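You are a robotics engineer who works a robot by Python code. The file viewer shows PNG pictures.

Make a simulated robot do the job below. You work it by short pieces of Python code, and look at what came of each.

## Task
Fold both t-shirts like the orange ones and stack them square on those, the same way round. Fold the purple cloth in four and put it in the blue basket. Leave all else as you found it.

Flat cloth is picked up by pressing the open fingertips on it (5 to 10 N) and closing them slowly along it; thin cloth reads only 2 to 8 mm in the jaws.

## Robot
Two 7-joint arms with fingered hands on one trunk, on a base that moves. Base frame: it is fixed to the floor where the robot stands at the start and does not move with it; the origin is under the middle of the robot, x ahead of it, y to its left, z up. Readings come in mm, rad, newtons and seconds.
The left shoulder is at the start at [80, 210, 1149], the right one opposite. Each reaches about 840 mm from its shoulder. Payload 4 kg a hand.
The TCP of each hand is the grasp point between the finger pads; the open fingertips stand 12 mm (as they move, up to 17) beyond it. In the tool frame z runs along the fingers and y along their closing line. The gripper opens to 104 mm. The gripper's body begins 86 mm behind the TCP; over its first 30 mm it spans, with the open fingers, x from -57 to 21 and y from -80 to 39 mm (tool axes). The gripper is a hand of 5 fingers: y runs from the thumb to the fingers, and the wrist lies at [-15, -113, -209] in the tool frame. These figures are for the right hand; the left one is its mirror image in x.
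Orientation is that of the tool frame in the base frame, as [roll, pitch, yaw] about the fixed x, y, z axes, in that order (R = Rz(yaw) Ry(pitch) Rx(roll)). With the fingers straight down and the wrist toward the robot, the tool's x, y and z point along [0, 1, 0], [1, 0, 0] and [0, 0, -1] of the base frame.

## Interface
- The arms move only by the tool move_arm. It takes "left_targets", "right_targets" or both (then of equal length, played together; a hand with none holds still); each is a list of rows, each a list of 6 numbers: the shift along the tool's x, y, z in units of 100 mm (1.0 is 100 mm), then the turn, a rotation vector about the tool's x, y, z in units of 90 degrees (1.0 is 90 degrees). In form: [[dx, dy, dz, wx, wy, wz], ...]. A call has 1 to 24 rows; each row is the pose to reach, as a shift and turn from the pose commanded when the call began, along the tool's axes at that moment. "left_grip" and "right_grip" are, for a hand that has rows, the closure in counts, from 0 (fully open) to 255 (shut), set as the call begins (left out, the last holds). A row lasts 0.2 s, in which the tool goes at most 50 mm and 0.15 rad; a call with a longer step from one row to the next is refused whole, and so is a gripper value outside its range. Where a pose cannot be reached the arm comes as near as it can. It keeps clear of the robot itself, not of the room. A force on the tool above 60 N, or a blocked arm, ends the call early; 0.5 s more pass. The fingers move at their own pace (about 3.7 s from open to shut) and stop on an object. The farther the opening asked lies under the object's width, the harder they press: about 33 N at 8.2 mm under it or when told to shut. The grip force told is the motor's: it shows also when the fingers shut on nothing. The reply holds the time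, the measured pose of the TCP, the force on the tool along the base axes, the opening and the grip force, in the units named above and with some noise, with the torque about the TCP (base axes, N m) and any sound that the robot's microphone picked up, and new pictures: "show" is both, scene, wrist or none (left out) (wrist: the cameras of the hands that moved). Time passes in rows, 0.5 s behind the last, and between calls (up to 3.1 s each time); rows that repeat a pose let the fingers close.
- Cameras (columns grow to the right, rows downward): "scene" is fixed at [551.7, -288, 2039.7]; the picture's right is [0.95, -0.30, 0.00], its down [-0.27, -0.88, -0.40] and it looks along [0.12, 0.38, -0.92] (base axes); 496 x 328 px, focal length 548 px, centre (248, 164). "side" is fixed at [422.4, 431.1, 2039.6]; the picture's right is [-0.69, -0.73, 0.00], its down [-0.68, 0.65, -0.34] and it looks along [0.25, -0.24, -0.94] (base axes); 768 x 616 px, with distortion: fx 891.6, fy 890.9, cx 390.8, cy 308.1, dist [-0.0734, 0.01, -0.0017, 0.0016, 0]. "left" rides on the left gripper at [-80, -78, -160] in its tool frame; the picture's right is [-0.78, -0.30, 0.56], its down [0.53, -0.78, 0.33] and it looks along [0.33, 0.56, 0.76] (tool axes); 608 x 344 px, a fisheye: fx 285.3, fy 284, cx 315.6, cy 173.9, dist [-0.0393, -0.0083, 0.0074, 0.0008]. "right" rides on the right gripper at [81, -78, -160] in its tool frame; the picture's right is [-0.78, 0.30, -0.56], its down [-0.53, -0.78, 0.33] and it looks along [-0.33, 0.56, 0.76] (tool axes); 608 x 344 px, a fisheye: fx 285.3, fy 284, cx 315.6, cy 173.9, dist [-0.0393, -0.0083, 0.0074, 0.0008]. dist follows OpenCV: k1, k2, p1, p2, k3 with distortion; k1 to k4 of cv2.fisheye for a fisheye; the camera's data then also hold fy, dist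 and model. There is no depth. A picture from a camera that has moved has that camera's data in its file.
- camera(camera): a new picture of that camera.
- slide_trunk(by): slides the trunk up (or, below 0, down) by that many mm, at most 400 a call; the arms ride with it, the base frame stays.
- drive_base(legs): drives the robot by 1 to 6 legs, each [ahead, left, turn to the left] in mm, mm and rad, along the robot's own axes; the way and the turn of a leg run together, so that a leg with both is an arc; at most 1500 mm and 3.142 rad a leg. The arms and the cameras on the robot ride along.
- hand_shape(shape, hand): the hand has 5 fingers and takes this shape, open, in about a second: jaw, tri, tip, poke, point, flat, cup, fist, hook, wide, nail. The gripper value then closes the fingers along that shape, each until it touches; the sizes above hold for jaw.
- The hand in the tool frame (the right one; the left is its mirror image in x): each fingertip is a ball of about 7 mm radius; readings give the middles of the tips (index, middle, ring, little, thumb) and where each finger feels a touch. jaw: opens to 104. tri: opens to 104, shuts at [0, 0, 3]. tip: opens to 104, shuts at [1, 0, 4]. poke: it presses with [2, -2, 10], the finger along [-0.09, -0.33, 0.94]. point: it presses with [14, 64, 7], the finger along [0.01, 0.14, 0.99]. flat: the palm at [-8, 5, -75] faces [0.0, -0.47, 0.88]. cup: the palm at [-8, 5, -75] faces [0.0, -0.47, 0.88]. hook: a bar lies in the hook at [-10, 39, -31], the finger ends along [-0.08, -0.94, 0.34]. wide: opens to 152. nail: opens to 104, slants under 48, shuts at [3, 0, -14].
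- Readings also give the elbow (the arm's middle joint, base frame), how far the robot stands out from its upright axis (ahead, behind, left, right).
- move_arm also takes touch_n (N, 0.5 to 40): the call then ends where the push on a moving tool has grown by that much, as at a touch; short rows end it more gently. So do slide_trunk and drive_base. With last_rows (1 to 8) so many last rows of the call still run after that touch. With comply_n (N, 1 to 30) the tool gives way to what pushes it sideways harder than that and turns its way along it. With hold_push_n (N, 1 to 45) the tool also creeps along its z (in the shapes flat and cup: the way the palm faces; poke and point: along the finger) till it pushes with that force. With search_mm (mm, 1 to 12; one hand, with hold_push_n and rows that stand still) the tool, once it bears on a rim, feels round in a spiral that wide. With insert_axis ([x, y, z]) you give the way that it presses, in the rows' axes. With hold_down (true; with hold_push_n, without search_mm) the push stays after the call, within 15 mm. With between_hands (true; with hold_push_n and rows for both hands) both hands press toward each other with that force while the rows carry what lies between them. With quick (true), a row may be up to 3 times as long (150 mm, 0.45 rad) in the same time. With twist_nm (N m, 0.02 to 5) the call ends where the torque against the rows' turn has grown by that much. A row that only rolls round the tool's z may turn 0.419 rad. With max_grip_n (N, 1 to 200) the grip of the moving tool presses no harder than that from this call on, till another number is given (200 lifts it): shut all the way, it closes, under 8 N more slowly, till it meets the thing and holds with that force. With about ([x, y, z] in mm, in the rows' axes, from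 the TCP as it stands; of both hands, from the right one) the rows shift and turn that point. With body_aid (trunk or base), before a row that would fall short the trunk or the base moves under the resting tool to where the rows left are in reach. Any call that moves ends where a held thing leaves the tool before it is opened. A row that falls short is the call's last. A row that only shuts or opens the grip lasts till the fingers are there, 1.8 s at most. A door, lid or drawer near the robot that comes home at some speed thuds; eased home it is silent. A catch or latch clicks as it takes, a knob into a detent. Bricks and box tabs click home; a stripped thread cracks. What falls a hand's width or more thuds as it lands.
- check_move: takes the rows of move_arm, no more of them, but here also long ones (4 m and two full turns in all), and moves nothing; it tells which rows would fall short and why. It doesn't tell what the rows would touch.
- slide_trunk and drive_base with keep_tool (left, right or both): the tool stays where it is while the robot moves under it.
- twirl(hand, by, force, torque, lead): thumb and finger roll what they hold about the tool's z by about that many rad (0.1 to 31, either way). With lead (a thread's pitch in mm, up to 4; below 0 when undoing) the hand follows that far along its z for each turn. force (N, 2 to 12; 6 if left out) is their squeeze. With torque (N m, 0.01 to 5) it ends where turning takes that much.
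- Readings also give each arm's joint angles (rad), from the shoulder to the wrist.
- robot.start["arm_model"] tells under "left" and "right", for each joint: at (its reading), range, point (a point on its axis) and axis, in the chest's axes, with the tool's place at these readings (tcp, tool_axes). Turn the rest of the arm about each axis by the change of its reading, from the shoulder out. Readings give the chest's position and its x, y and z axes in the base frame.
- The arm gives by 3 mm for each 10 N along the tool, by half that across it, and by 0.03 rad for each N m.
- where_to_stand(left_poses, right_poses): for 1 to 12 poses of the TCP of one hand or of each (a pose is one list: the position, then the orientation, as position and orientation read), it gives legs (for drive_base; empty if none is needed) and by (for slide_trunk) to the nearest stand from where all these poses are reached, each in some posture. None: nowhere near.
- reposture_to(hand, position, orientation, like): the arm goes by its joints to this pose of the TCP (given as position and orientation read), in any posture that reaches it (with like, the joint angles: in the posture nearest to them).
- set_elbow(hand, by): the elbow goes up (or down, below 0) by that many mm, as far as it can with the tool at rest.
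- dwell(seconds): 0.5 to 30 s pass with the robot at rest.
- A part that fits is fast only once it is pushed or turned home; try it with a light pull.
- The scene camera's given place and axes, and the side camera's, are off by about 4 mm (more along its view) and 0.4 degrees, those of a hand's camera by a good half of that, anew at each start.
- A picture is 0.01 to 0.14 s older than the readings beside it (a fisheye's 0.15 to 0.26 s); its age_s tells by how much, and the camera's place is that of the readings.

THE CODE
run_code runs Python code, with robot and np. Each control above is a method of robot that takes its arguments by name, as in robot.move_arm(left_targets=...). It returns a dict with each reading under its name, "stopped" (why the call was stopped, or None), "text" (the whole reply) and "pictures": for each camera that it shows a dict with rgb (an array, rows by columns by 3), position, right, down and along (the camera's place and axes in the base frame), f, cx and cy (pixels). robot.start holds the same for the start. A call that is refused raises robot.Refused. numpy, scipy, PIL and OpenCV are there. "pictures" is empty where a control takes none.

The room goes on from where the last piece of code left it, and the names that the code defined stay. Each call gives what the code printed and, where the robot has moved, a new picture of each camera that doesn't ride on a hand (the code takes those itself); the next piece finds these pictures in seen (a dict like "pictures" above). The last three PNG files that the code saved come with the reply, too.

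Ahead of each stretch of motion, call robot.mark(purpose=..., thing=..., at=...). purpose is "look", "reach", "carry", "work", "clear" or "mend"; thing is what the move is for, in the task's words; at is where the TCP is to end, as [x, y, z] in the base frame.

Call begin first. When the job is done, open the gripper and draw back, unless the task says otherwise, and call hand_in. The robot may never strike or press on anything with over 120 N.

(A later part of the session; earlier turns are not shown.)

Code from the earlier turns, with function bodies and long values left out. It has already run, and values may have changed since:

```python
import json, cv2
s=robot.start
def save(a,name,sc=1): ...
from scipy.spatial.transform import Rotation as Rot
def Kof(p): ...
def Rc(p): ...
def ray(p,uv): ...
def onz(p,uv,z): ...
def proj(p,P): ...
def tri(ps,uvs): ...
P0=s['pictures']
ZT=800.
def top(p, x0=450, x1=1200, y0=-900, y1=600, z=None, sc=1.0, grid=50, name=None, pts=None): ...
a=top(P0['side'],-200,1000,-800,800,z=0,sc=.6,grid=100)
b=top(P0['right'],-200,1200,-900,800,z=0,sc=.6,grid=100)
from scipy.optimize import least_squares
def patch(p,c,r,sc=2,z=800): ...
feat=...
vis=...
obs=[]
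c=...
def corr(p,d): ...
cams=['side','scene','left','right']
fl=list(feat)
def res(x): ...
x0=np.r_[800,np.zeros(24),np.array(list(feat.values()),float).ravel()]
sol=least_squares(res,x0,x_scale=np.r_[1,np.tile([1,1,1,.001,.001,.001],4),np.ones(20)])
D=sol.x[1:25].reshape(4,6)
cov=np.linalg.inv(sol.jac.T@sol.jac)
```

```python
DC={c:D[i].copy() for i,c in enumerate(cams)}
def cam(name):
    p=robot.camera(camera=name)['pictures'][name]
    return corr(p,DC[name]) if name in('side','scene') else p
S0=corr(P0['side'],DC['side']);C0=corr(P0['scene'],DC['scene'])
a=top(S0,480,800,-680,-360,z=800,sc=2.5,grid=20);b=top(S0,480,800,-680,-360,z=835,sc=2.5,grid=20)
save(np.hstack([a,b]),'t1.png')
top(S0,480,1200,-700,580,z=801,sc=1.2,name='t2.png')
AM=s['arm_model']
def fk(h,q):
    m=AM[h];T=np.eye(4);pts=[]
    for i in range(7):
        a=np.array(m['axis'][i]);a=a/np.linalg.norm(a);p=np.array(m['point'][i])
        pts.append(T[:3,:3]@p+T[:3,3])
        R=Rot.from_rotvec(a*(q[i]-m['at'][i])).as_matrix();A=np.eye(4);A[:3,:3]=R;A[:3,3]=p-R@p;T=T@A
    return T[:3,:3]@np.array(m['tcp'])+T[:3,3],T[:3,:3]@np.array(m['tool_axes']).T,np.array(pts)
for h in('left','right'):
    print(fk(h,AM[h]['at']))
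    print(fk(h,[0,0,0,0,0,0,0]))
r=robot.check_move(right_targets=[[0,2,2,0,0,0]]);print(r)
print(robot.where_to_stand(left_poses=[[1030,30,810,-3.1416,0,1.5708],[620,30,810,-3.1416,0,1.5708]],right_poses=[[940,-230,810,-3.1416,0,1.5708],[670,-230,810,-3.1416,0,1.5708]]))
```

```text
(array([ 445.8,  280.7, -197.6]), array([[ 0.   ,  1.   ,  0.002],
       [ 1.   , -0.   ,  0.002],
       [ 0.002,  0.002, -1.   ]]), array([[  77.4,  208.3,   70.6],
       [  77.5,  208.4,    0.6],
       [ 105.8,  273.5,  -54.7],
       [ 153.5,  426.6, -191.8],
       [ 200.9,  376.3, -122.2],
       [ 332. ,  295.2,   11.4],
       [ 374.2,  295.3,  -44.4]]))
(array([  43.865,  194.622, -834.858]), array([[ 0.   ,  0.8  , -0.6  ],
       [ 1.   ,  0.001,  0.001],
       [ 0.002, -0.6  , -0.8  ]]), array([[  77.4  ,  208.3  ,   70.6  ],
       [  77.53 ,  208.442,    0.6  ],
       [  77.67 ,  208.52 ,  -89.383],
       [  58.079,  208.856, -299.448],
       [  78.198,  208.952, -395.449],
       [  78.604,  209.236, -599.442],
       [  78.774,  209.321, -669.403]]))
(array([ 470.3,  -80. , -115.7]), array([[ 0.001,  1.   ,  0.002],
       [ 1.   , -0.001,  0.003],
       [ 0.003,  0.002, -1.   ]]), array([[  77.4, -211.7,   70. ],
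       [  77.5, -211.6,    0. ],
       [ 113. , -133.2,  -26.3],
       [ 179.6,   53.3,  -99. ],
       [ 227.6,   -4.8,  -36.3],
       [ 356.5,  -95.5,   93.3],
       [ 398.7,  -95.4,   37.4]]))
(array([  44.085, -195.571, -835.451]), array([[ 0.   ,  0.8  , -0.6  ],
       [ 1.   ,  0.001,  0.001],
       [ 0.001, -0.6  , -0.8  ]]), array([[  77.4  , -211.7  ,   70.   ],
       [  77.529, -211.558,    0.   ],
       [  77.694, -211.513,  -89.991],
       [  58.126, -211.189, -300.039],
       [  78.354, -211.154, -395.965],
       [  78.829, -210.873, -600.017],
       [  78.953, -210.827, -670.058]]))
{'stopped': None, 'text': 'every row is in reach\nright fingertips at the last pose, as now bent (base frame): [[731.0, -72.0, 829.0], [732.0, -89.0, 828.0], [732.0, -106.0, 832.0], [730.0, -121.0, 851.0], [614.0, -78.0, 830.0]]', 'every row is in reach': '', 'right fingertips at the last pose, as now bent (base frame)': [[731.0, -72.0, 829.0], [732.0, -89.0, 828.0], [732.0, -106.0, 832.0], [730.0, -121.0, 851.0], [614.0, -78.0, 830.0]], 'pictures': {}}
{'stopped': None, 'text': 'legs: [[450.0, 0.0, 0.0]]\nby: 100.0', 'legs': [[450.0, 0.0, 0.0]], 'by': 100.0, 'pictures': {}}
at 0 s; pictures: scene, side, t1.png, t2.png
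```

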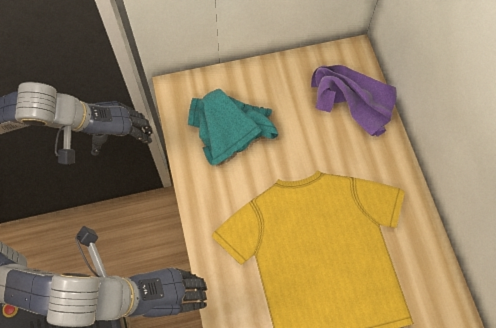

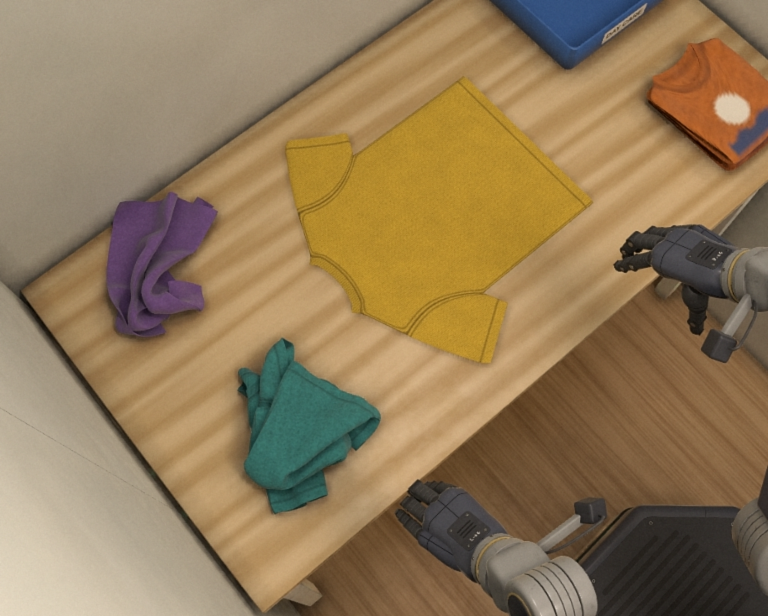

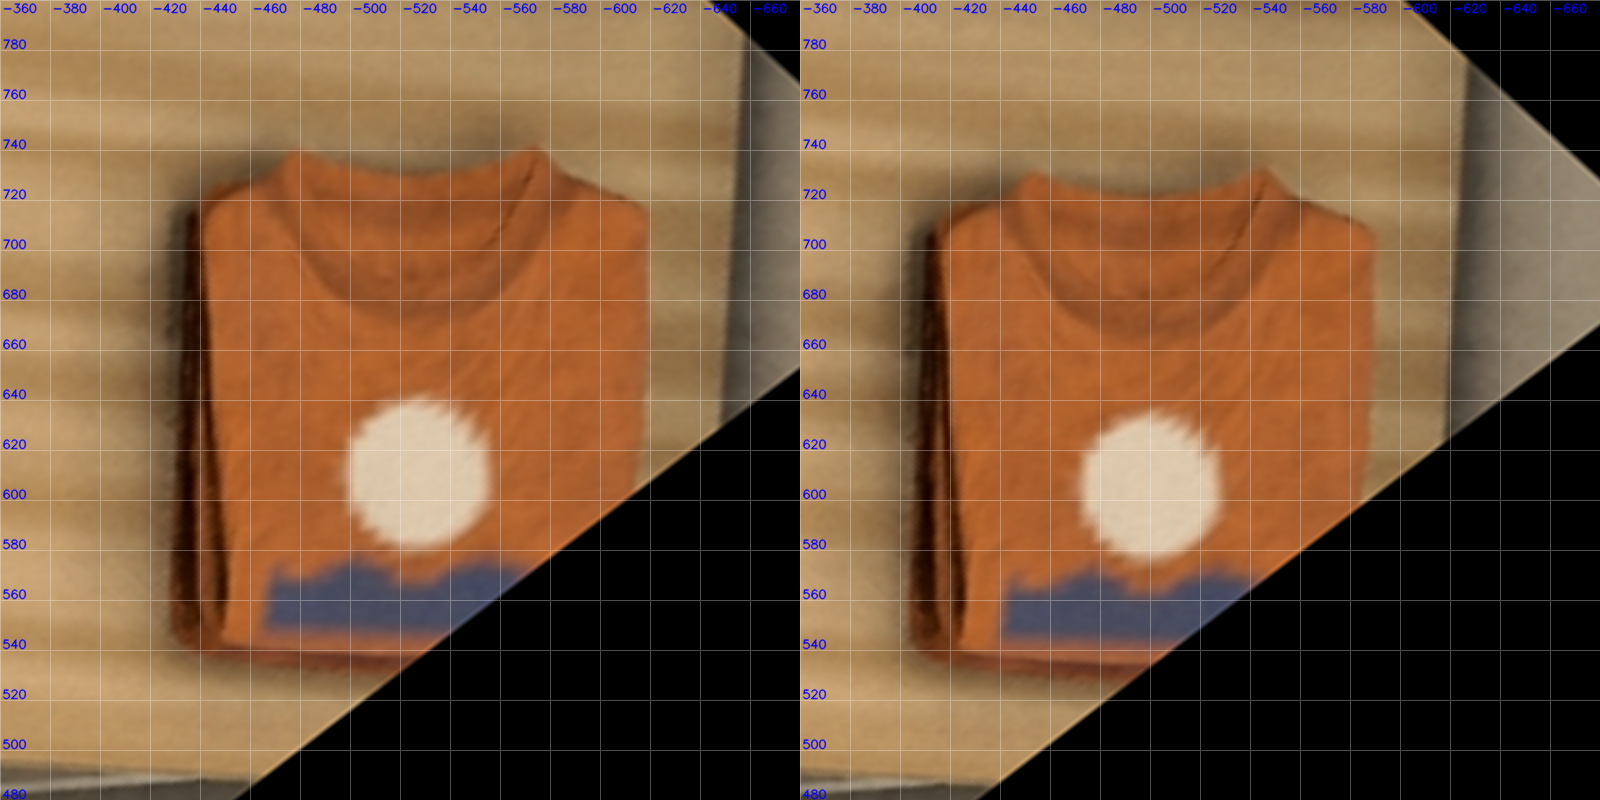

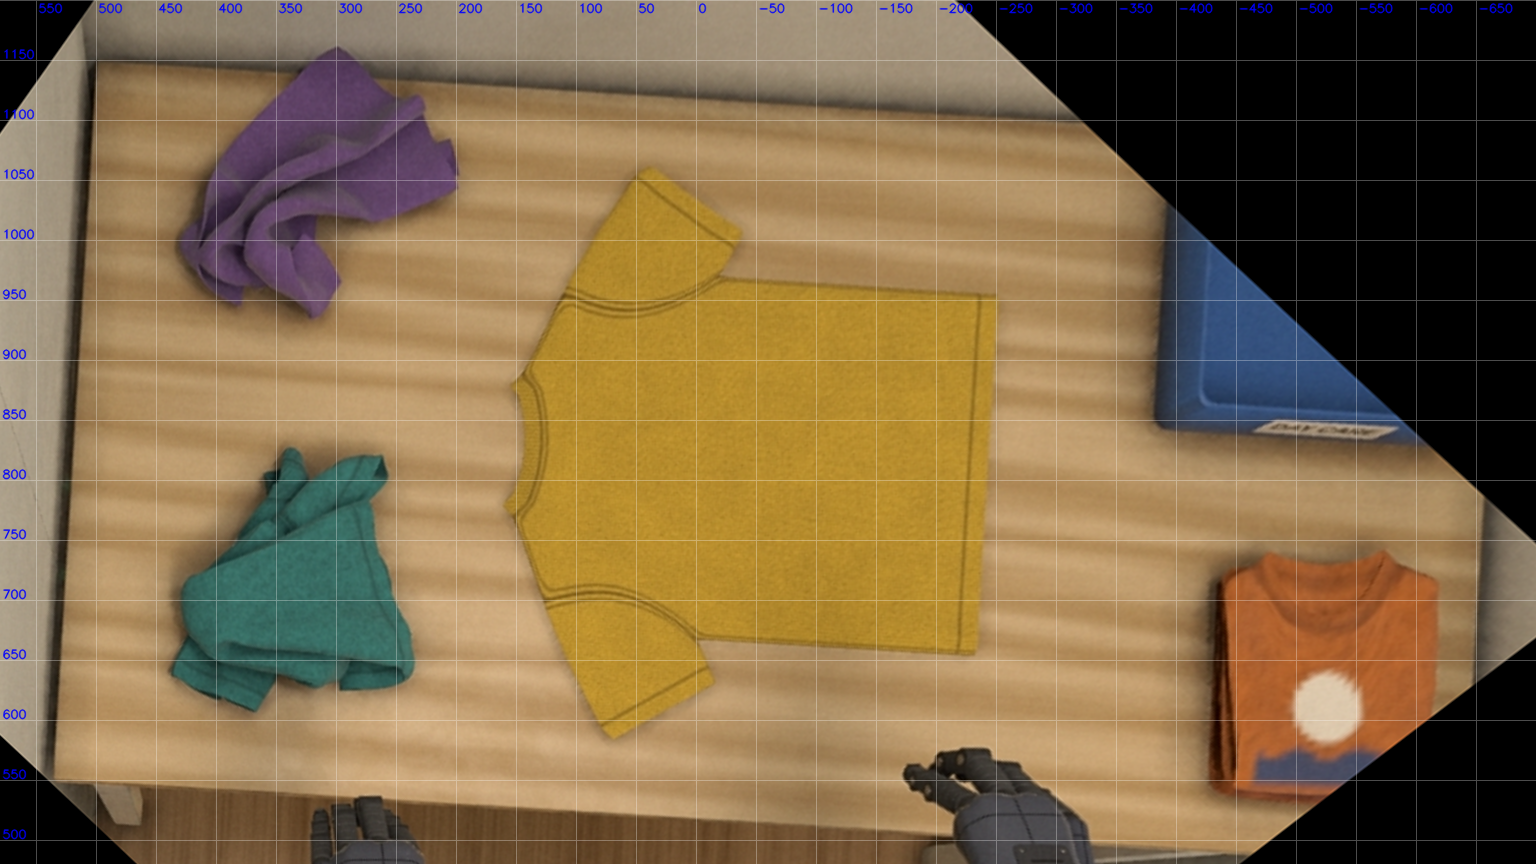

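```python
R0=np.array([[0,1,0],[1,0,0],[0,0,-1.]])
def ori(yaw=0,tilt=0,roll=0):
    # yaw: deg about base z; tilt>0: fingers point forward (along hand heading); roll>0: fingers point to hand's left
    return Rot.from_euler('z',yaw,degrees=True).as_matrix()@Rot.from_euler('y',-tilt,degrees=True).as_matrix()@Rot.from_euler('x',roll,degrees=True).as_matrix()@R0
def rpy(R): return Rot.from_matrix(R).as_euler('xyz').tolist()
def Rof(o): return Rot.from_euler('xyz',o).as_matrix()
def swivel(h,pts):
    S,E,W=pts[1],pts[3],pts[5];a=(W-S)/np.linalg.norm(W-S)
    d=np.array([0,0,-1.]);d=d-a*(d@a);d/=np.linalg.norm(d);n=np.cross(a,d)
    e=E-S;ang=np.degrees(np.arctan2(e@n,e@d))
    return ang if h=='left' else -ang
QL=np.array(AM['left']['at']);RNG=np.array(AM['left']['range'])
def ik(h,P,R,base,sw=40,q0=None):
    # base=(x,y,heading rad,chest z)
    Rb=Rot.from_euler('z',base[2]).as_matrix();o=np.array([base[0],base[1],base[3]])
    Pc=Rb.T@(np.array(P,float)-o);Rc_=Rb.T@R
    def f(q):
        p,r,pts=fk(h,q)
        return np.r_[p-Pc,200*Rot.from_matrix(r.T@Rc_).as_rotvec(),0.05*(swivel(h,pts)-sw)]
    q0=np.array([.5,.7,-.7,1.7,.5,-1.2,.3]) if q0 is None else np.clip(q0,RNG[:,0]+.031,RNG[:,1]-.031)
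    so=least_squares(f,q0,bounds=(RNG[:,0]+.03,RNG[:,1]-.03),max_nfev=60)
    p,r,pts=fk(h,so.x)
    return so.x,float(np.linalg.norm(so.fun[:6])),Rb@pts[3]+o,swivel(h,pts)
for h in('left','right'): print(h,swivel(h,fk(h,AM[h]['at'])[2]))
for base in [(260,-90,-.056,1250),(290,-90,-.056,1290)]:
  print(base)
  for h,P,R in [('left',(612,60,812),ori(-10)),('right',(678,-210,812),ori(40)),('left',(860,50,820),ori(-10,-35)),('right',(790,-215,820),ori(40,-25,25)),('left',(1030,35,812),ori(5)),('right',(930,-228,812),ori(-40)),('left',(790,50,820),ori(5,40)),('right',(820,-220,820),ori(-30,35))]:
    q,e,E,sw=ik(h,P,R,base);print(h,P,q.round(2),round(e,1),E.round(0),round(sw))
```

```text
left 42.59275299039087
right -53.41367896656121
(260, -90, -0.056, 1250)
left (612, 60, 812) [-0.5  -0.46  0.28  2.05  0.02 -0.97  0.17] 0.1 [219. 189. 990.] 13
right (678, -210, 812) [ 1.23  0.53 -1.79  1.73  0.62 -0.97 -0.18] 0.0 [ 351. -460.  993.] 40
left (860, 50, 820) [ 0.12  1.06 -0.76  0.44  0.66 -1.37  0.07] 0.0 [ 603.  144. 1092.] 40
right (790, -215, 820) [ 0.22  0.93 -0.83  0.66  1.07 -1.39 -0.33] 0.0 [ 546. -382. 1060.] 40
left (1030, 35, 812) [-0.05  1.15 -0.7   0.06  0.42 -0.55  0.43] 13.9 [ 617.   98. 1115.] 40
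right (930, -228, 812) [-0.14  0.98 -0.79  0.47  0.   -1.12  1.34] 0.0 [ 568. -299. 1073.] 40
left (790, 50, 820) [-1.22 -0.24  0.74  1.5  -1.37 -0.58  1.68] 0.2 [312. 192. 963.] 17
right (820, -220, 820) [ 0.24  0.5  -1.38  1.17 -0.78 -1.37  1.78] 0.0 [ 455. -365.  985.] 40
(290, -90, -0.056, 1290)
left (612, 60, 812) [-1.09 -0.69  0.43  1.97 -0.17 -0.83  0.79] 0.0 [ 287.  298. 1071.] 40
right (678, -210, 812) [-1.24 -0.23  0.95  1.71  0.5  -1.   -0.54] 0.4 [ 311. -372. 1000.] 16
left (860, 50, 820) [ 0.18  0.93 -0.81  0.58  0.64 -1.34  0.12] 0.0 [ 608.  157. 1101.] 40
right (790, -215, 820) [ 0.28  0.82 -0.89  0.74  1.05 -1.33 -0.33] 0.0 [ 549. -389. 1076.] 40
left (1030, 35, 812) [-0.06  1.08 -0.71  0.06  0.38 -0.5   0.47] 5.4 [ 636.   98. 1136.] 40
right (930, -228, 812) [-0.1   0.87 -0.83  0.56 -0.04 -1.11  1.41] 0.0 [ 577. -309. 1087.] 40
left (790, 50, 820) [-1.54 -0.39  0.75  1.4   1.76  0.82 -1.17] 0.1 [ 370.  242. 1019.] 34
right (820, -220, 820) [ 0.27  0.44 -1.48  1.11 -0.83 -1.38  1.9 ] 0.0 [ 470. -365. 1018.] 40
at 0 s; pictures: none, as the robot has not moved
```

```python
from scipy.spatial.transform import Slerp, RotationSpline
from scipy.interpolate import CubicSpline, PchipInterpolator
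ST=dict(s)
def upd(r,show=True):
    global ST
    ST={**ST,**{k:v for k,v in r.items()}}
    if show: rep(r)
    return r
def rep(r=None):
    r=ST if r is None else r
    print('t',r.get('time_s'),'stopped',r.get('stopped'),'base',r.get('robot x, y, heading'),'chest',r.get('chest position'))
    for h in('left','right'):
        if h+'_position' in r: print(' ',h[0],r[h+'_position'],'F',r[h+'_contact_force'],'w',r[h+'_gripper_width'],'g',r[h+'_grasp_force'],'el',r.get(h+'_elbow'),'q',np.round(r.get(h+'_joint angles'),2).tolist())
    known=('left_','right_','time_s','stopped','text','pictures','robot x','chest','trunk travel','stands out')
    ex={k:v for k,v in r.items() if not k.startswith(known) or 'touch' in k}
    if ex: print('  ',ex)
def pose(h): return np.array(ST[h+'_position'],float),Rof(ST[h+'_orientation'])
def basenow():
    b=ST['robot x, y, heading'];return (b[0],b[1],b[2],ST['chest position'][2])
robot.mark(purpose='reach',thing='yellow t-shirt',at=[690,-170,1110])
upd(robot.slide_trunk(by=80))
r=upd(robot.drive_base(legs=[[240,-85,0]]))
print(r['text'])
```

```text
t 1.5 stopped None base [1.4, -0.8, 0.003] chest [2.6, 1.8, 1229.6]
  l [450.3, 283.7, 1027.9] F [-1.1, 1.5, 1.2] w 103.7 g 0.0 el [155.0, 427.0, 1036.0] q [1.16, 0.9, -1.03, 2.08, 0.78, -1.7, 0.41]
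  r [475.0, -77.0, 1110.8] F [-0.8, 0.0, 1.1] w 103.7 g 0.0 el [182.0, 54.0, 1129.0] q [-1.15, 1.27, 0.93, 1.9, -1.09, -1.7, -0.46]
t 4.1 stopped None base [236.7, -81.9, 0.004] chest [240.4, -83.0, 1229.6]
  l [686.6, 200.6, 1028.7] F [-1.1, 2.4, -0.4] w 103.7 g 0.1 el [392.0, 343.0, 1036.0] q [1.16, 0.91, -1.03, 2.08, 0.78, -1.71, 0.41]
  r [712.9, -160.2, 1111.4] F [0.1, 0.0, 1.2] w 103.7 g 0.0 el [420.0, -30.0, 1129.0] q [-1.14, 1.27, 0.93, 1.9, -1.09, -1.7, -0.46]
time_s: 4.1
left_position: [686.6, 200.6, 1028.7]
left_orientation: [-3.138, 0.002, 1.574]
left_contact_force: [-1.1, 2.4, -0.4]
left_torque: [-0.34, -0.12, -0.26]
left_gripper_width: 103.7
left_grasp_force: 0.1
left_shape: jaw
left_fingertips: [[-5.7, 57.9, 3.3], [11.2, 58.7, 4.0], [27.4, 59.2, 0.1], [42.6, 56.5, -19.5], [-0.5, -59.3, 2.1]]
left_joint angles: [1.162, 0.906, -1.03, 2.08, 0.78, -1.707, 0.408]
left_elbow: [392.0, 343.0, 1036.0]
right_position: [712.9, -160.2, 1111.4]
right_orientation: [-3.138, 0.002, 1.574]
right_contact_force: [0.1, 0.0, 1.2]
right_torque: [-0.09, 0.12, 0.03]
right_gripper_width: 103.7
right_grasp_force: 0.0
right_shape: jaw
right_fingertips: [[6.2, 57.7, 2.9], [-10.8, 58.8, 4.2], [-27.2, 59.3, -0.6], [-43.1, 57.0, -18.8], [-0.1, -58.7, 2.0]]
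right_joint angles: [-1.145, 1.271, 0.932, 1.901, -1.093, -1.698, -0.463]
right_elbow: [420.0, -30.0, 1129.0]
trunk travel left (down, up): [-605.0, 235.0]
robot x, y, heading: [236.7, -81.9, 0.004]
stands out: [550.0, 270.0, 500.0, 290.0]
chest position: [240.4, -83.0, 1229.6]
chest axes: [[1.0, 0.0035, -0.0023], [-0.0035, 1.0, -0.0013], [0.0023, 0.0013, 1.0]]
at 4 s; pictures: scene, side
```

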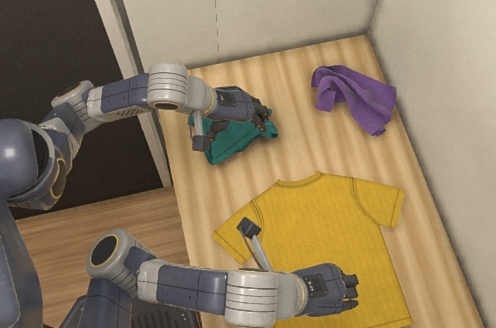

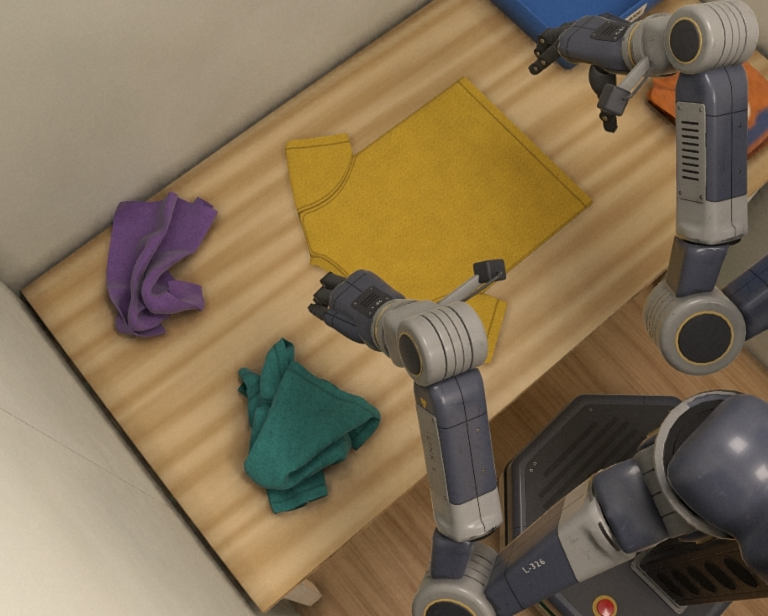

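```python
def G(w): return int(round(np.clip(255*(1-w/104.),0,255)))
def torows(h,poses):
    P,R=pose(h)
    return [list(map(float,np.r_[R.T@(np.array(p)-P)/100,Rot.from_matrix(R.T@r).as_rotvec()/(np.pi/2)])) for p,r in poses]
def plan(W,v=40,w=.13,n=None,ease=.35):
    # W: {hand:[(P,R),...]} same number of waypoints; smooth path from present pose
    Wp={h:[pose(h)]+[(np.array(p,float),r) for p,r in L] for h,L in W.items()}
    m=len(next(iter(Wp.values())))
    seg=[max(max(np.linalg.norm(L[i+1][0]-L[i][0])/v,Rot.from_matrix(L[i][1].T@L[i+1][1]).magnitude()/w,.05) for L in Wp.values()) for i in range(m-1)]
    t=np.r_[0,np.cumsum(seg)]
    sp={h:(PchipInterpolator(t,np.array([p for p,r in L])),Slerp(t,Rot.from_matrix(np.array([r for p,r in L])))) for h,L in Wp.items()}
    N=n or max(1,int(np.ceil(t[-1])))
    while True:
        u=np.arange(N+1)/N; u=(1-ease)*u+ease*(3*u*u-2*u**3); tt=np.clip(u*t[-1],0,t[-1])
        out={h:(a(tt),b(tt)) for h,(a,b) in sp.items()}
        ok=all(np.linalg.norm(np.diff(p,axis=0),axis=1).max()<=min(49,v*1.2) and (r[:-1].inv()*r[1:]).magnitude().max()<=.146 for p,r in out.values())
        if ok: break
        N+=1
    return {h:list(zip(p[1:],r[1:].as_matrix())) for h,(p,r) in out.items()}
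def run(PL,grip=None,show=None,chk=True,quiet=False,**kw):
    N=len(next(iter(PL.values())));k=int(np.ceil(N/24));sz=int(np.ceil(N/k));r=None
    for i in range(0,N,sz):
        a={h+'_targets':torows(h,L[i:i+sz]) for h,L in PL.items()}
        if chk:
            c=robot.check_move(**a)
            if 'every row is in reach' not in c['text']:
                print('CHECK:',c['text']);raise RuntimeError('short')
        if grip and i==0:
            for h,g in grip.items(): a[h+'_grip']=G(g)
        if show and i+sz>=N: a['show']=show
        r=upd(robot.move_arm(**a,**kw),show=not quiet)
        if r['stopped']: break
    return r
def go(W,grip=None,v=40,w=.13,n=None,ease=.35,hold=0,**kw):
    PL=plan(W,v,w,n,ease)
    if hold: PL={h:L+[L[-1]]*hold for h,L in PL.items()}
    return run(PL,grip,**kw)
def chk(W,v=40,w=.13):
    PL=plan(W,v,w);N=len(next(iter(PL.values())));idx=np.unique(np.linspace(0,N-1,min(N,24)).round().astype(int))
    print(N,robot.check_move(**{h+'_targets':torows(h,[L[i] for i in idx]) for h,L in PL.items()})['text'])
def wr(r,name='w.png',sc=1.5):
    save(np.hstack([r['pictures'][h]['rgb'] for h in('left','right') if h in r['pictures']]),name,sc)
Pr=np.array([677,-207,880.]);Rr=ori(50)
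q,e,E,sw=ik('right',Pr,Rr,basenow(),sw=35,q0=[1.1,.5,-1.5,1.8,.6,-1.1,-.2]);print(q,e,E,sw)
robot.mark(purpose='reach',thing='yellow t-shirt near sleeve and hem corner',at=[677,-207,822])
upd(robot.reposture_to(hand='right',position=Pr.tolist(),orientation=rpy(Rr),like=q.tolist()))
r=go({'left':[((645,85,900),ori(0)),((630,50,835),ori(0))],'right':[((677,-207,865),Rr),((677,-207,835),Rr)]},grip={'left':40,'right':34},n=12,show='wrist')
print(ST['left_fingertips'],ST['right_fingertips']);wr(r)
```

```text
[ 1.073  0.561 -1.361  1.839  0.83  -1.312 -0.391] 3.914723978034872e-13 [ 373.489 -439.101  973.29 ] 34.99999999999997
t 9.9 stopped None base [236.6, -81.9, 0.004] chest [240.1, -84.1, 1229.7]
  l [686.5, 200.0, 1028.8] F [-1.3, 1.3, 0.3] w 103.7 g 0.0 el [391.0, 343.0, 1036.0] q [1.16, 0.9, -1.03, 2.08, 0.78, -1.71, 0.41]
  r [677.3, -206.9, 879.9] F [-0.5, -0.3, -0.9] w 103.7 g 0.1 el [371.0, -431.0, 967.0] q [1.08, 0.52, -1.34, 1.86, 0.8, -1.34, -0.41]
t 12.7 stopped None base [236.6, -81.9, 0.004] chest [239.7, -84.6, 1229.9]
  l [630.3, 49.8, 835.1] F [0.4, 3.1, 2.6] w 41.0 g 0.0 el [312.0, 271.0, 967.0] q [1.48, 0.47, -2.11, 2.05, -0.04, -1.31, 0.78]
  r [677.4, -207.5, 835.4] F [-0.4, 0.5, 0.1] w 33.5 g 0.0 el [350.0, -414.0, 956.0] q [1.16, 0.43, -1.42, 1.77, 0.75, -1.25, -0.53]
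   {"left joints allow a turn about the tool's z of": [4.189, -1.92], "right joints allow a turn about the tool's z of": [2.443, -2.967]}
[[-6.2, 26.4, 3.8], [11.7, 27.2, 3.2], [26.1, 28.4, 0.0], [42.0, 30.3, -11.9], [0.1, -28.7, 3.4]] [[6.7, 24.0, 4.4], [-11.2, 23.4, 4.0], [-27.4, 24.3, 0.2], [-41.9, 25.8, -11.9], [0.0, -24.9, 2.8]]
at 13 s; pictures: scene, side, w.png
```

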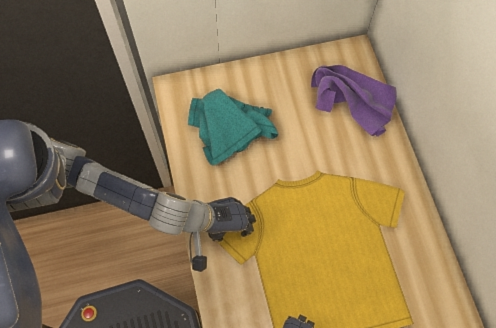

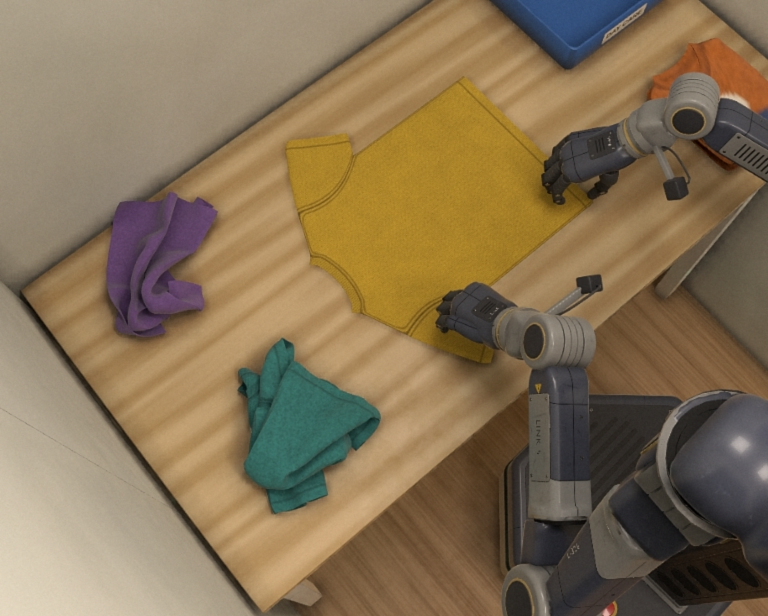

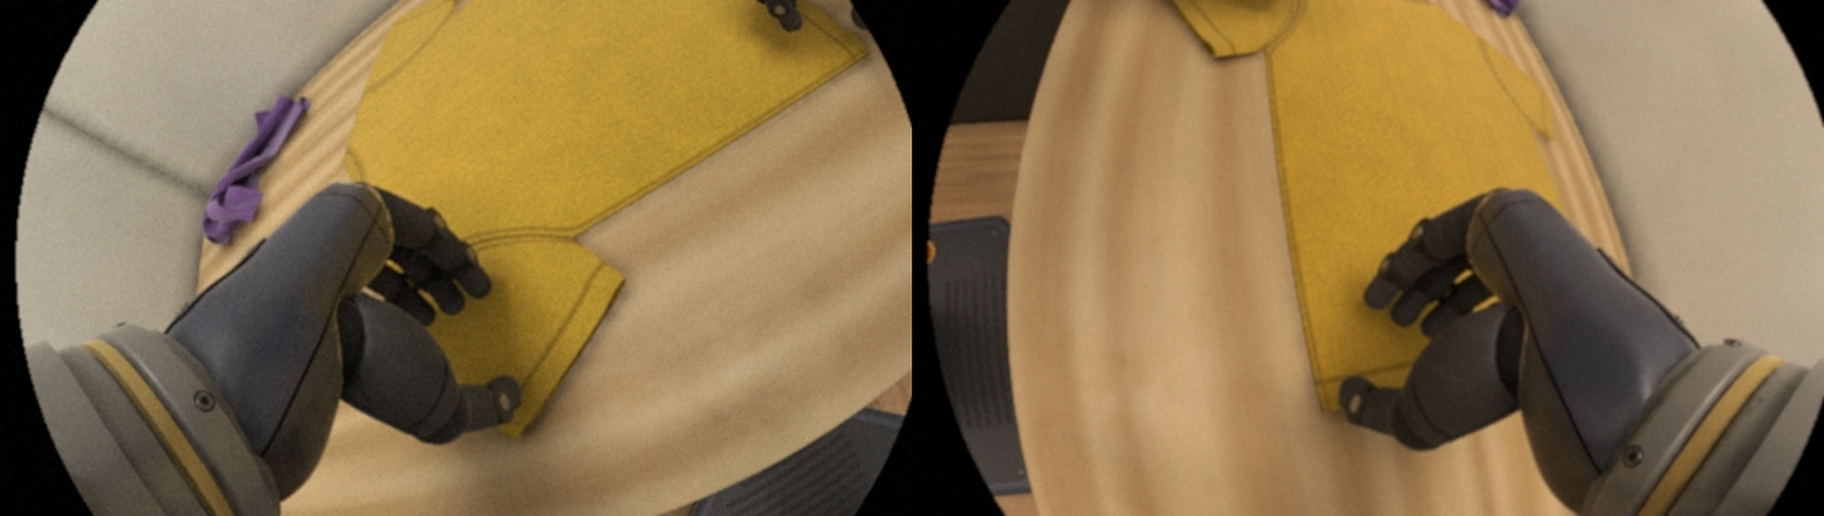

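```python
def tips(h):
    P,R=pose(h);return P+np.array(ST[h+'_fingertips'])@R.T
a=top(r['pictures']['left'],560,720,-40,130,z=802,sc=4,grid=20,pts=tips('left'));b=top(r['pictures']['right'],600,760,-280,-110,z=802,sc=4,grid=20,pts=tips('right'))
save(np.hstack([a,b]),'t1.png')
r=go({'left':[((630,50,819),ori(0))],'right':[((677,-207,819),Rr)]},n=2)
r=go({h:[pose(h)] for h in('left','right')},n=6,hold_push_n=7,show='wrist');wr(r)
print(r['text'])
```

```text
t 14.1 stopped None base [236.6, -81.9, 0.004] chest [239.6, -84.5, 1229.8]
  l [629.5, 50.0, 819.2] F [-1.0, 1.3, 1.3] w 41.0 g 0.0 el [310.0, 280.0, 972.0] q [1.5, 0.5, -2.17, 2.01, -0.06, -1.24, 0.83]
  r [675.9, -206.8, 819.2] F [-0.4, -0.3, 0.9] w 33.5 g 0.0 el [340.0, -405.0, 951.0] q [1.2, 0.39, -1.46, 1.74, 0.74, -1.21, -0.57]
   {"left joints allow a turn about the tool's z of": [4.189, -1.92], "right joints allow a turn about the tool's z of": [2.443, -2.967]}
t 15.7 stopped None base [236.6, -81.9, 0.004] chest [238.7, -84.7, 1230.0]
  l [628.8, 50.2, 812.6] F [-2.2, 2.0, 7.0] w 41.4 g 0.0 el [309.0, 282.0, 973.0] q [1.51, 0.51, -2.19, 1.99, -0.06, -1.21, 0.84]
  r [676.5, -206.7, 813.1] F [-0.8, -0.2, 6.4] w 34.6 g 0.1 el [338.0, -402.0, 950.0] q [1.21, 0.38, -1.46, 1.72, 0.73, -1.19, -0.59]
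   {"left joints allow a turn about the tool's z of": [1.047, -1.92], "right joints allow a turn about the tool's z of": [2.443, -2.967]}
time_s: 15.7
left_position: [628.8, 50.2, 812.6]
left_orientation: [3.136, 0.004, 1.566]
left_contact_force: [-2.2, 2.0, 7.0]
left_mean force: [-1.53, 1.86, 2.78]
left_torque: [-0.2, -0.1, -0.15]
left_gripper_width: 41.4
left_grasp_force: 0.0
left_shape: jaw
left_fingertips: [[-6.2, 26.4, 3.8], [10.7, 27.9, 4.2], [26.1, 28.4, 0.0], [42.0, 30.3, -11.9], [0.1, -28.7, 3.4]]
left_joint angles: [1.511, 0.506, -2.192, 1.991, -0.065, -1.211, 0.845]
left_elbow: [309.0, 282.0, 973.0]
right_position: [676.5, -206.7, 813.1]
right_orientation: [3.135, 0.0, 2.44]
right_contact_force: [-0.8, -0.2, 6.4]
right_mean force: [-1.04, -0.21, 2.71]
right_torque: [0.14, -0.32, -0.07]
right_gripper_width: 34.6
right_grasp_force: 0.1
right_shape: jaw
right_fingertips: [[6.7, 24.0, 4.4], [-11.2, 23.4, 4.0], [-27.4, 24.3, 0.2], [-41.9, 25.8, -11.9], [0.0, -24.9, 2.8]]
right_joint angles: [1.213, 0.375, -1.464, 1.721, 0.728, -1.194, -0.588]
right_elbow: [338.0, -402.0, 950.0]
left joints allow a turn about the tool's z of: [1.047, -1.92]
right joints allow a turn about the tool's z of: [2.443, -2.967]
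trunk travel left (down, up): [-605.0, 235.0]
robot x, y, heading: [236.6, -81.9, 0.004]
stands out: [510.0, 270.0, 440.0, 380.0]
chest position: [238.7, -84.7, 1230.0]
chest axes: [[1.0, 0.0035, -0.0008], [-0.0035, 1.0, 0.0001], [0.0008, -0.0001, 1.0]]
at 16 s; pictures: scene, side, t1.png, w.png
```

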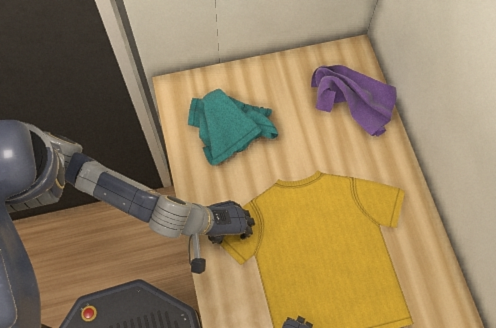

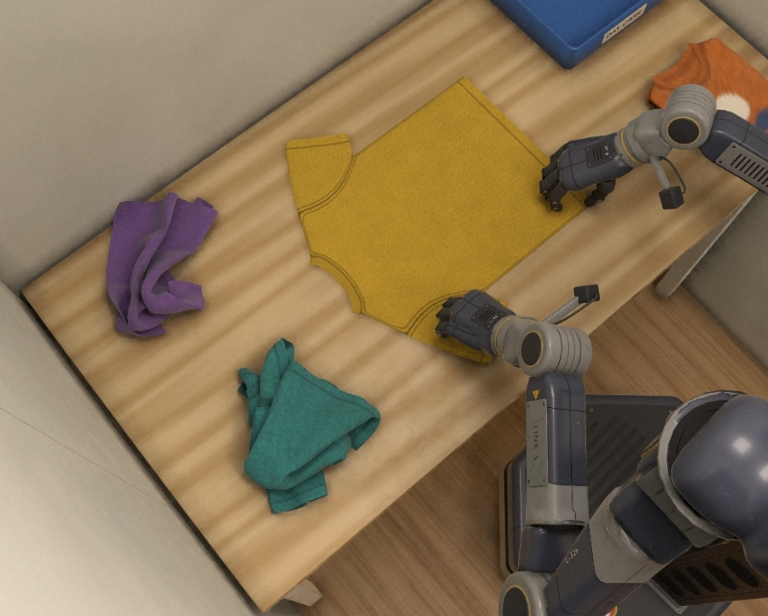

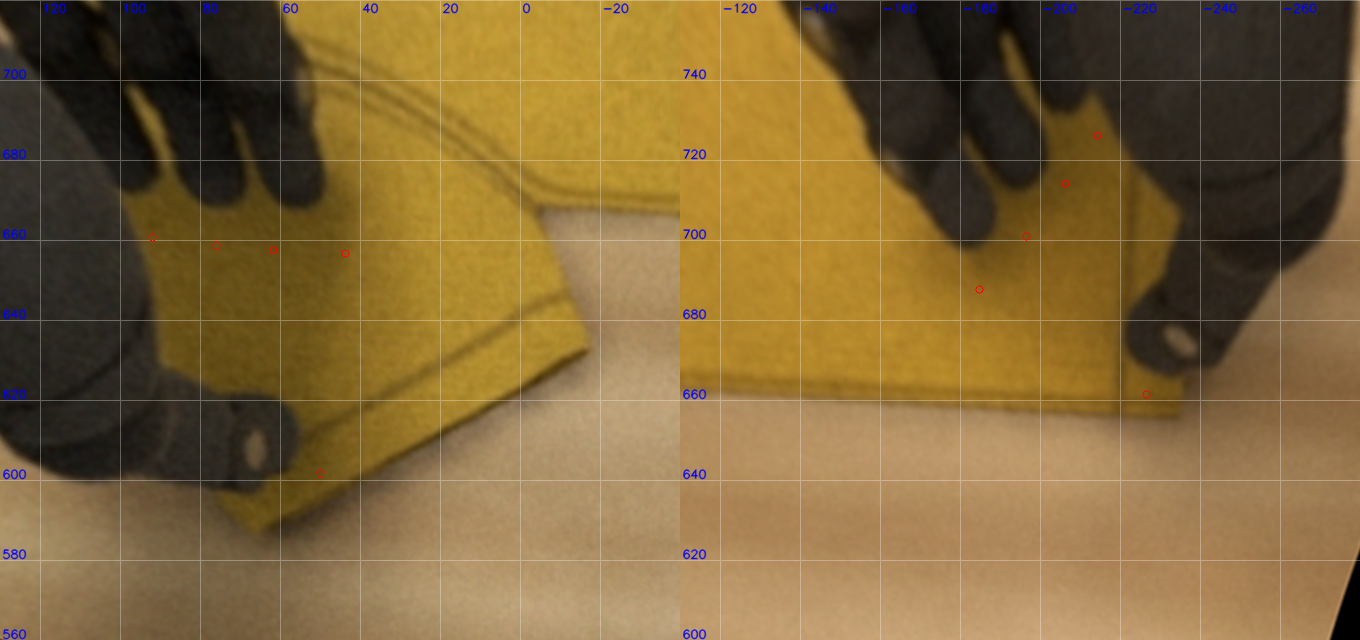

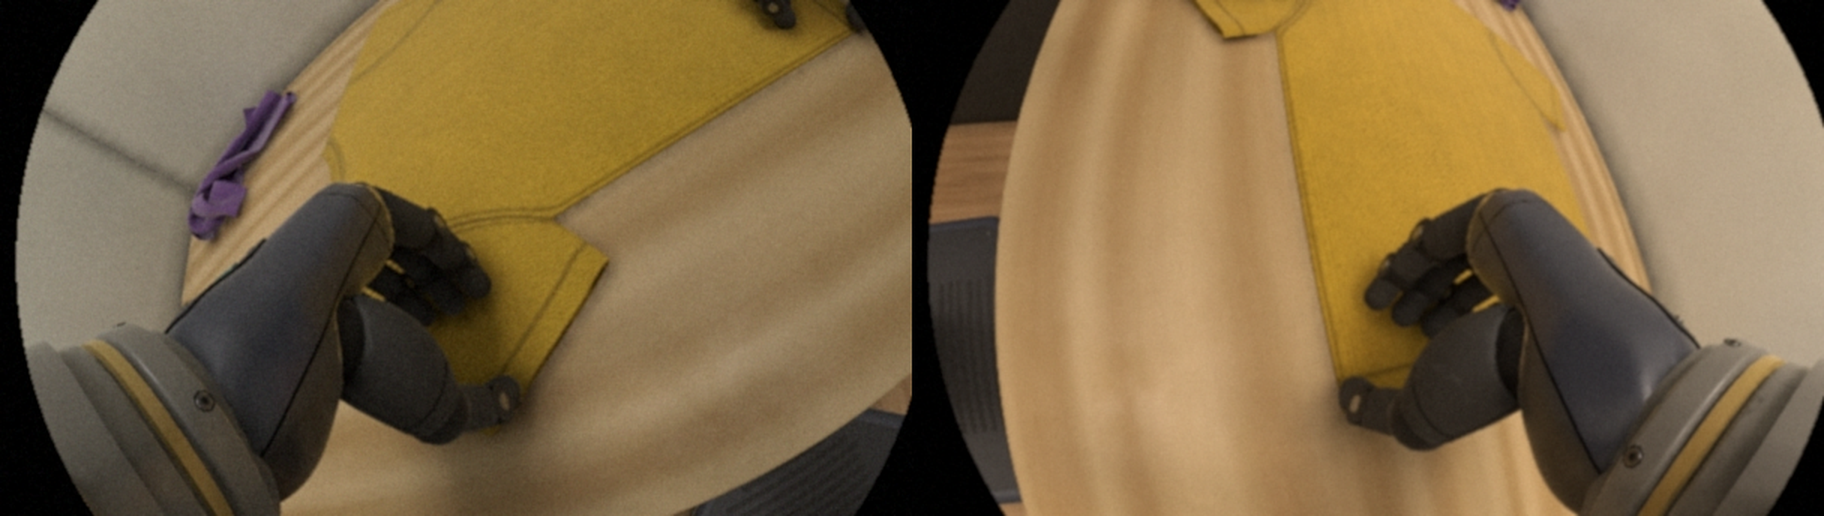

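```python
def pinch(shift,push=7,show='wrist',extra=3,**kw):
    # shift: {hand: fraction (+1 keeps fingers still, -1 keeps thumb still, 0 symmetric)}
    ws={h:ST[h+'_gripper_width'] for h in shift}
    N=int(np.ceil(max(ws.values())/28/.2))+extra;a={}
    for h,f in shift.items():
        tot=f*max(ws[h]-4,0)/2
        a[h+'_targets']=[[0,float(np.sign(tot)*min(abs(tot),abs(f)*2.8*(i+1)))/100,0,0,0,0] for i in range(N)];a[h+'_grip']=255
    if show:a['show']=show
    return upd(robot.move_arm(**a,hold_push_n=push,**kw))
robot.mark(purpose='work',thing='yellow t-shirt: fold near side in',at=[800,45,830])
r=pinch({'left':1,'right':1});wr(r);print(ST['left_fingertips'],ST['right_fingertips'])
```

```text
t 18.4 stopped None base [236.6, -81.9, 0.004] chest [238.7, -84.8, 1229.8]
  l [647.7, 48.8, 813.3] F [-1.5, -0.1, 4.3] w 0.0 g 33.0 el [317.0, 267.0, 965.0] q [1.44, 0.46, -2.07, 1.94, -0.04, -1.21, 0.77]
  r [686.2, -195.1, 813.5] F [-1.3, -1.0, 7.0] w 0.0 g 33.3 el [354.0, -407.0, 953.0] q [1.1, 0.41, -1.41, 1.69, 0.72, -1.17, -0.53]
   {"left joints allow a turn about the tool's z of": [4.014, -1.745], "right joints allow a turn about the tool's z of": [2.269, -2.967]}
[[-7.2, 2.8, 4.1], [12.3, 1.8, 3.9], [26.8, -0.3, 1.1], [42.6, 2.4, -12.6], [0.9, -8.4, 4.0]] [[5.6, 3.8, 4.2], [-11.7, 4.4, 4.6], [-27.3, -0.2, 0.6], [-41.9, 1.8, -11.8], [-1.1, -8.6, 4.1]]
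at 19 s; pictures: scene, side, w.png
```

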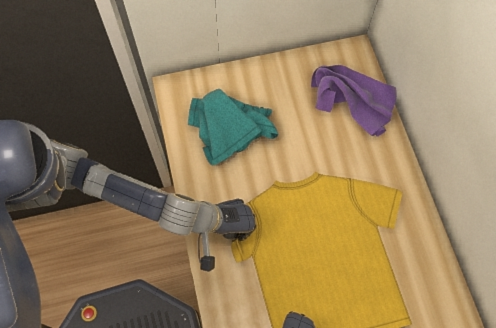

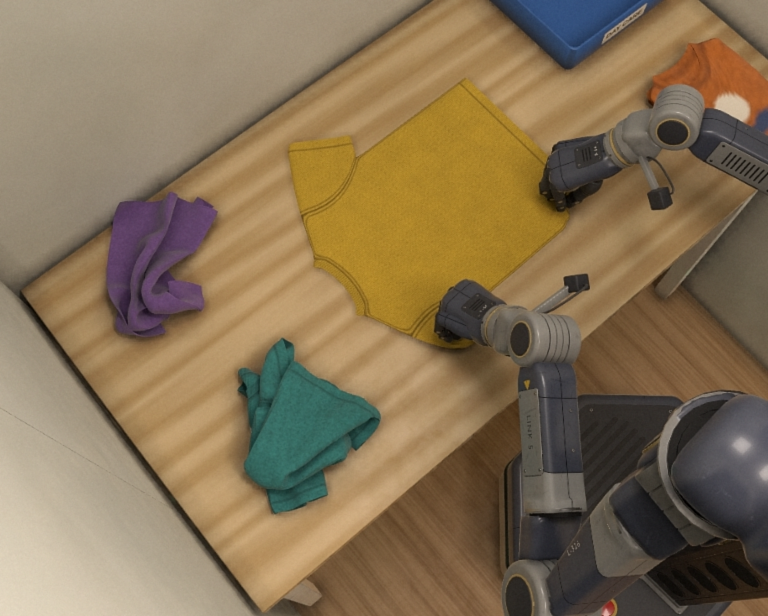

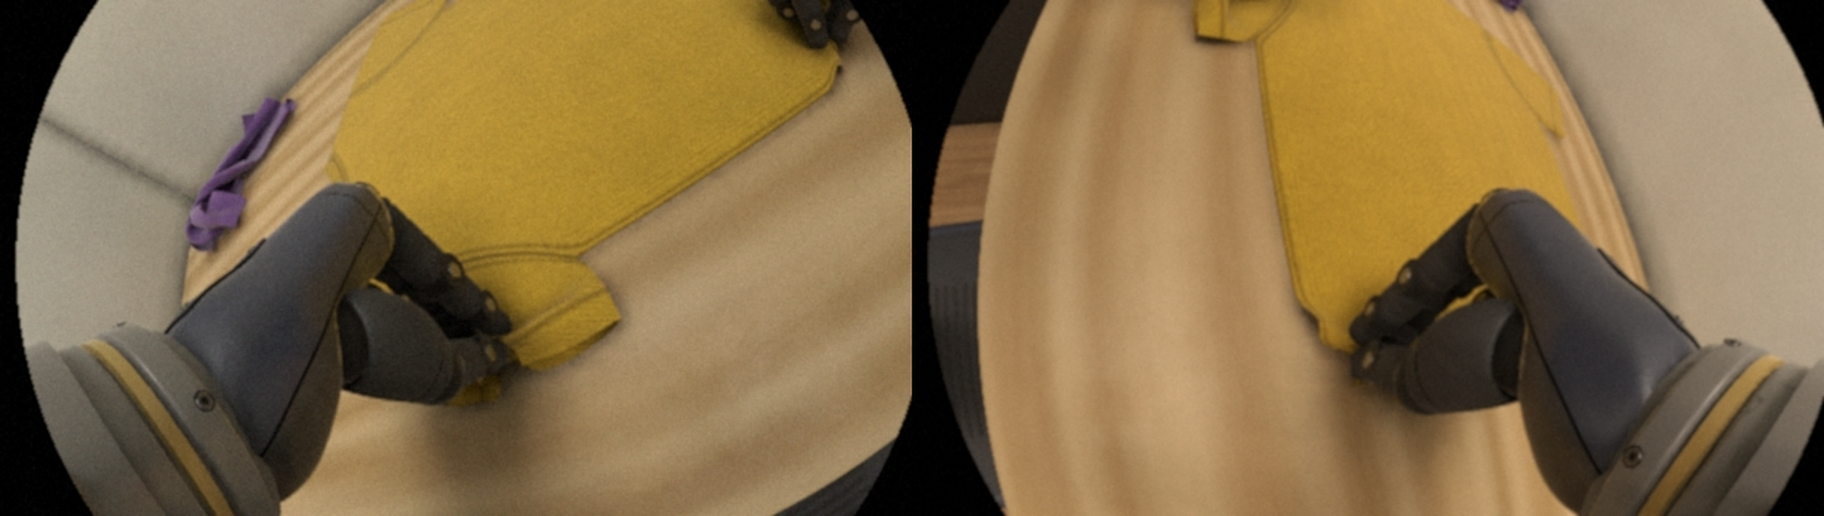

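```python
def SD(): return corr(seen['side'],DC['side'])
def SC(): return corr(seen['scene'],DC['scene'])
top(SD(),560,1100,-320,220,z=802,sc=2,name='t1.png')
pl,pr=cam('left'),cam('right')
save(np.hstack([pl['rgb'][150:290,270:430],pr['rgb'][150:290,220:380]]),'w.png',5)
```

```text
at 19 s; pictures: t1.png, w.png
```

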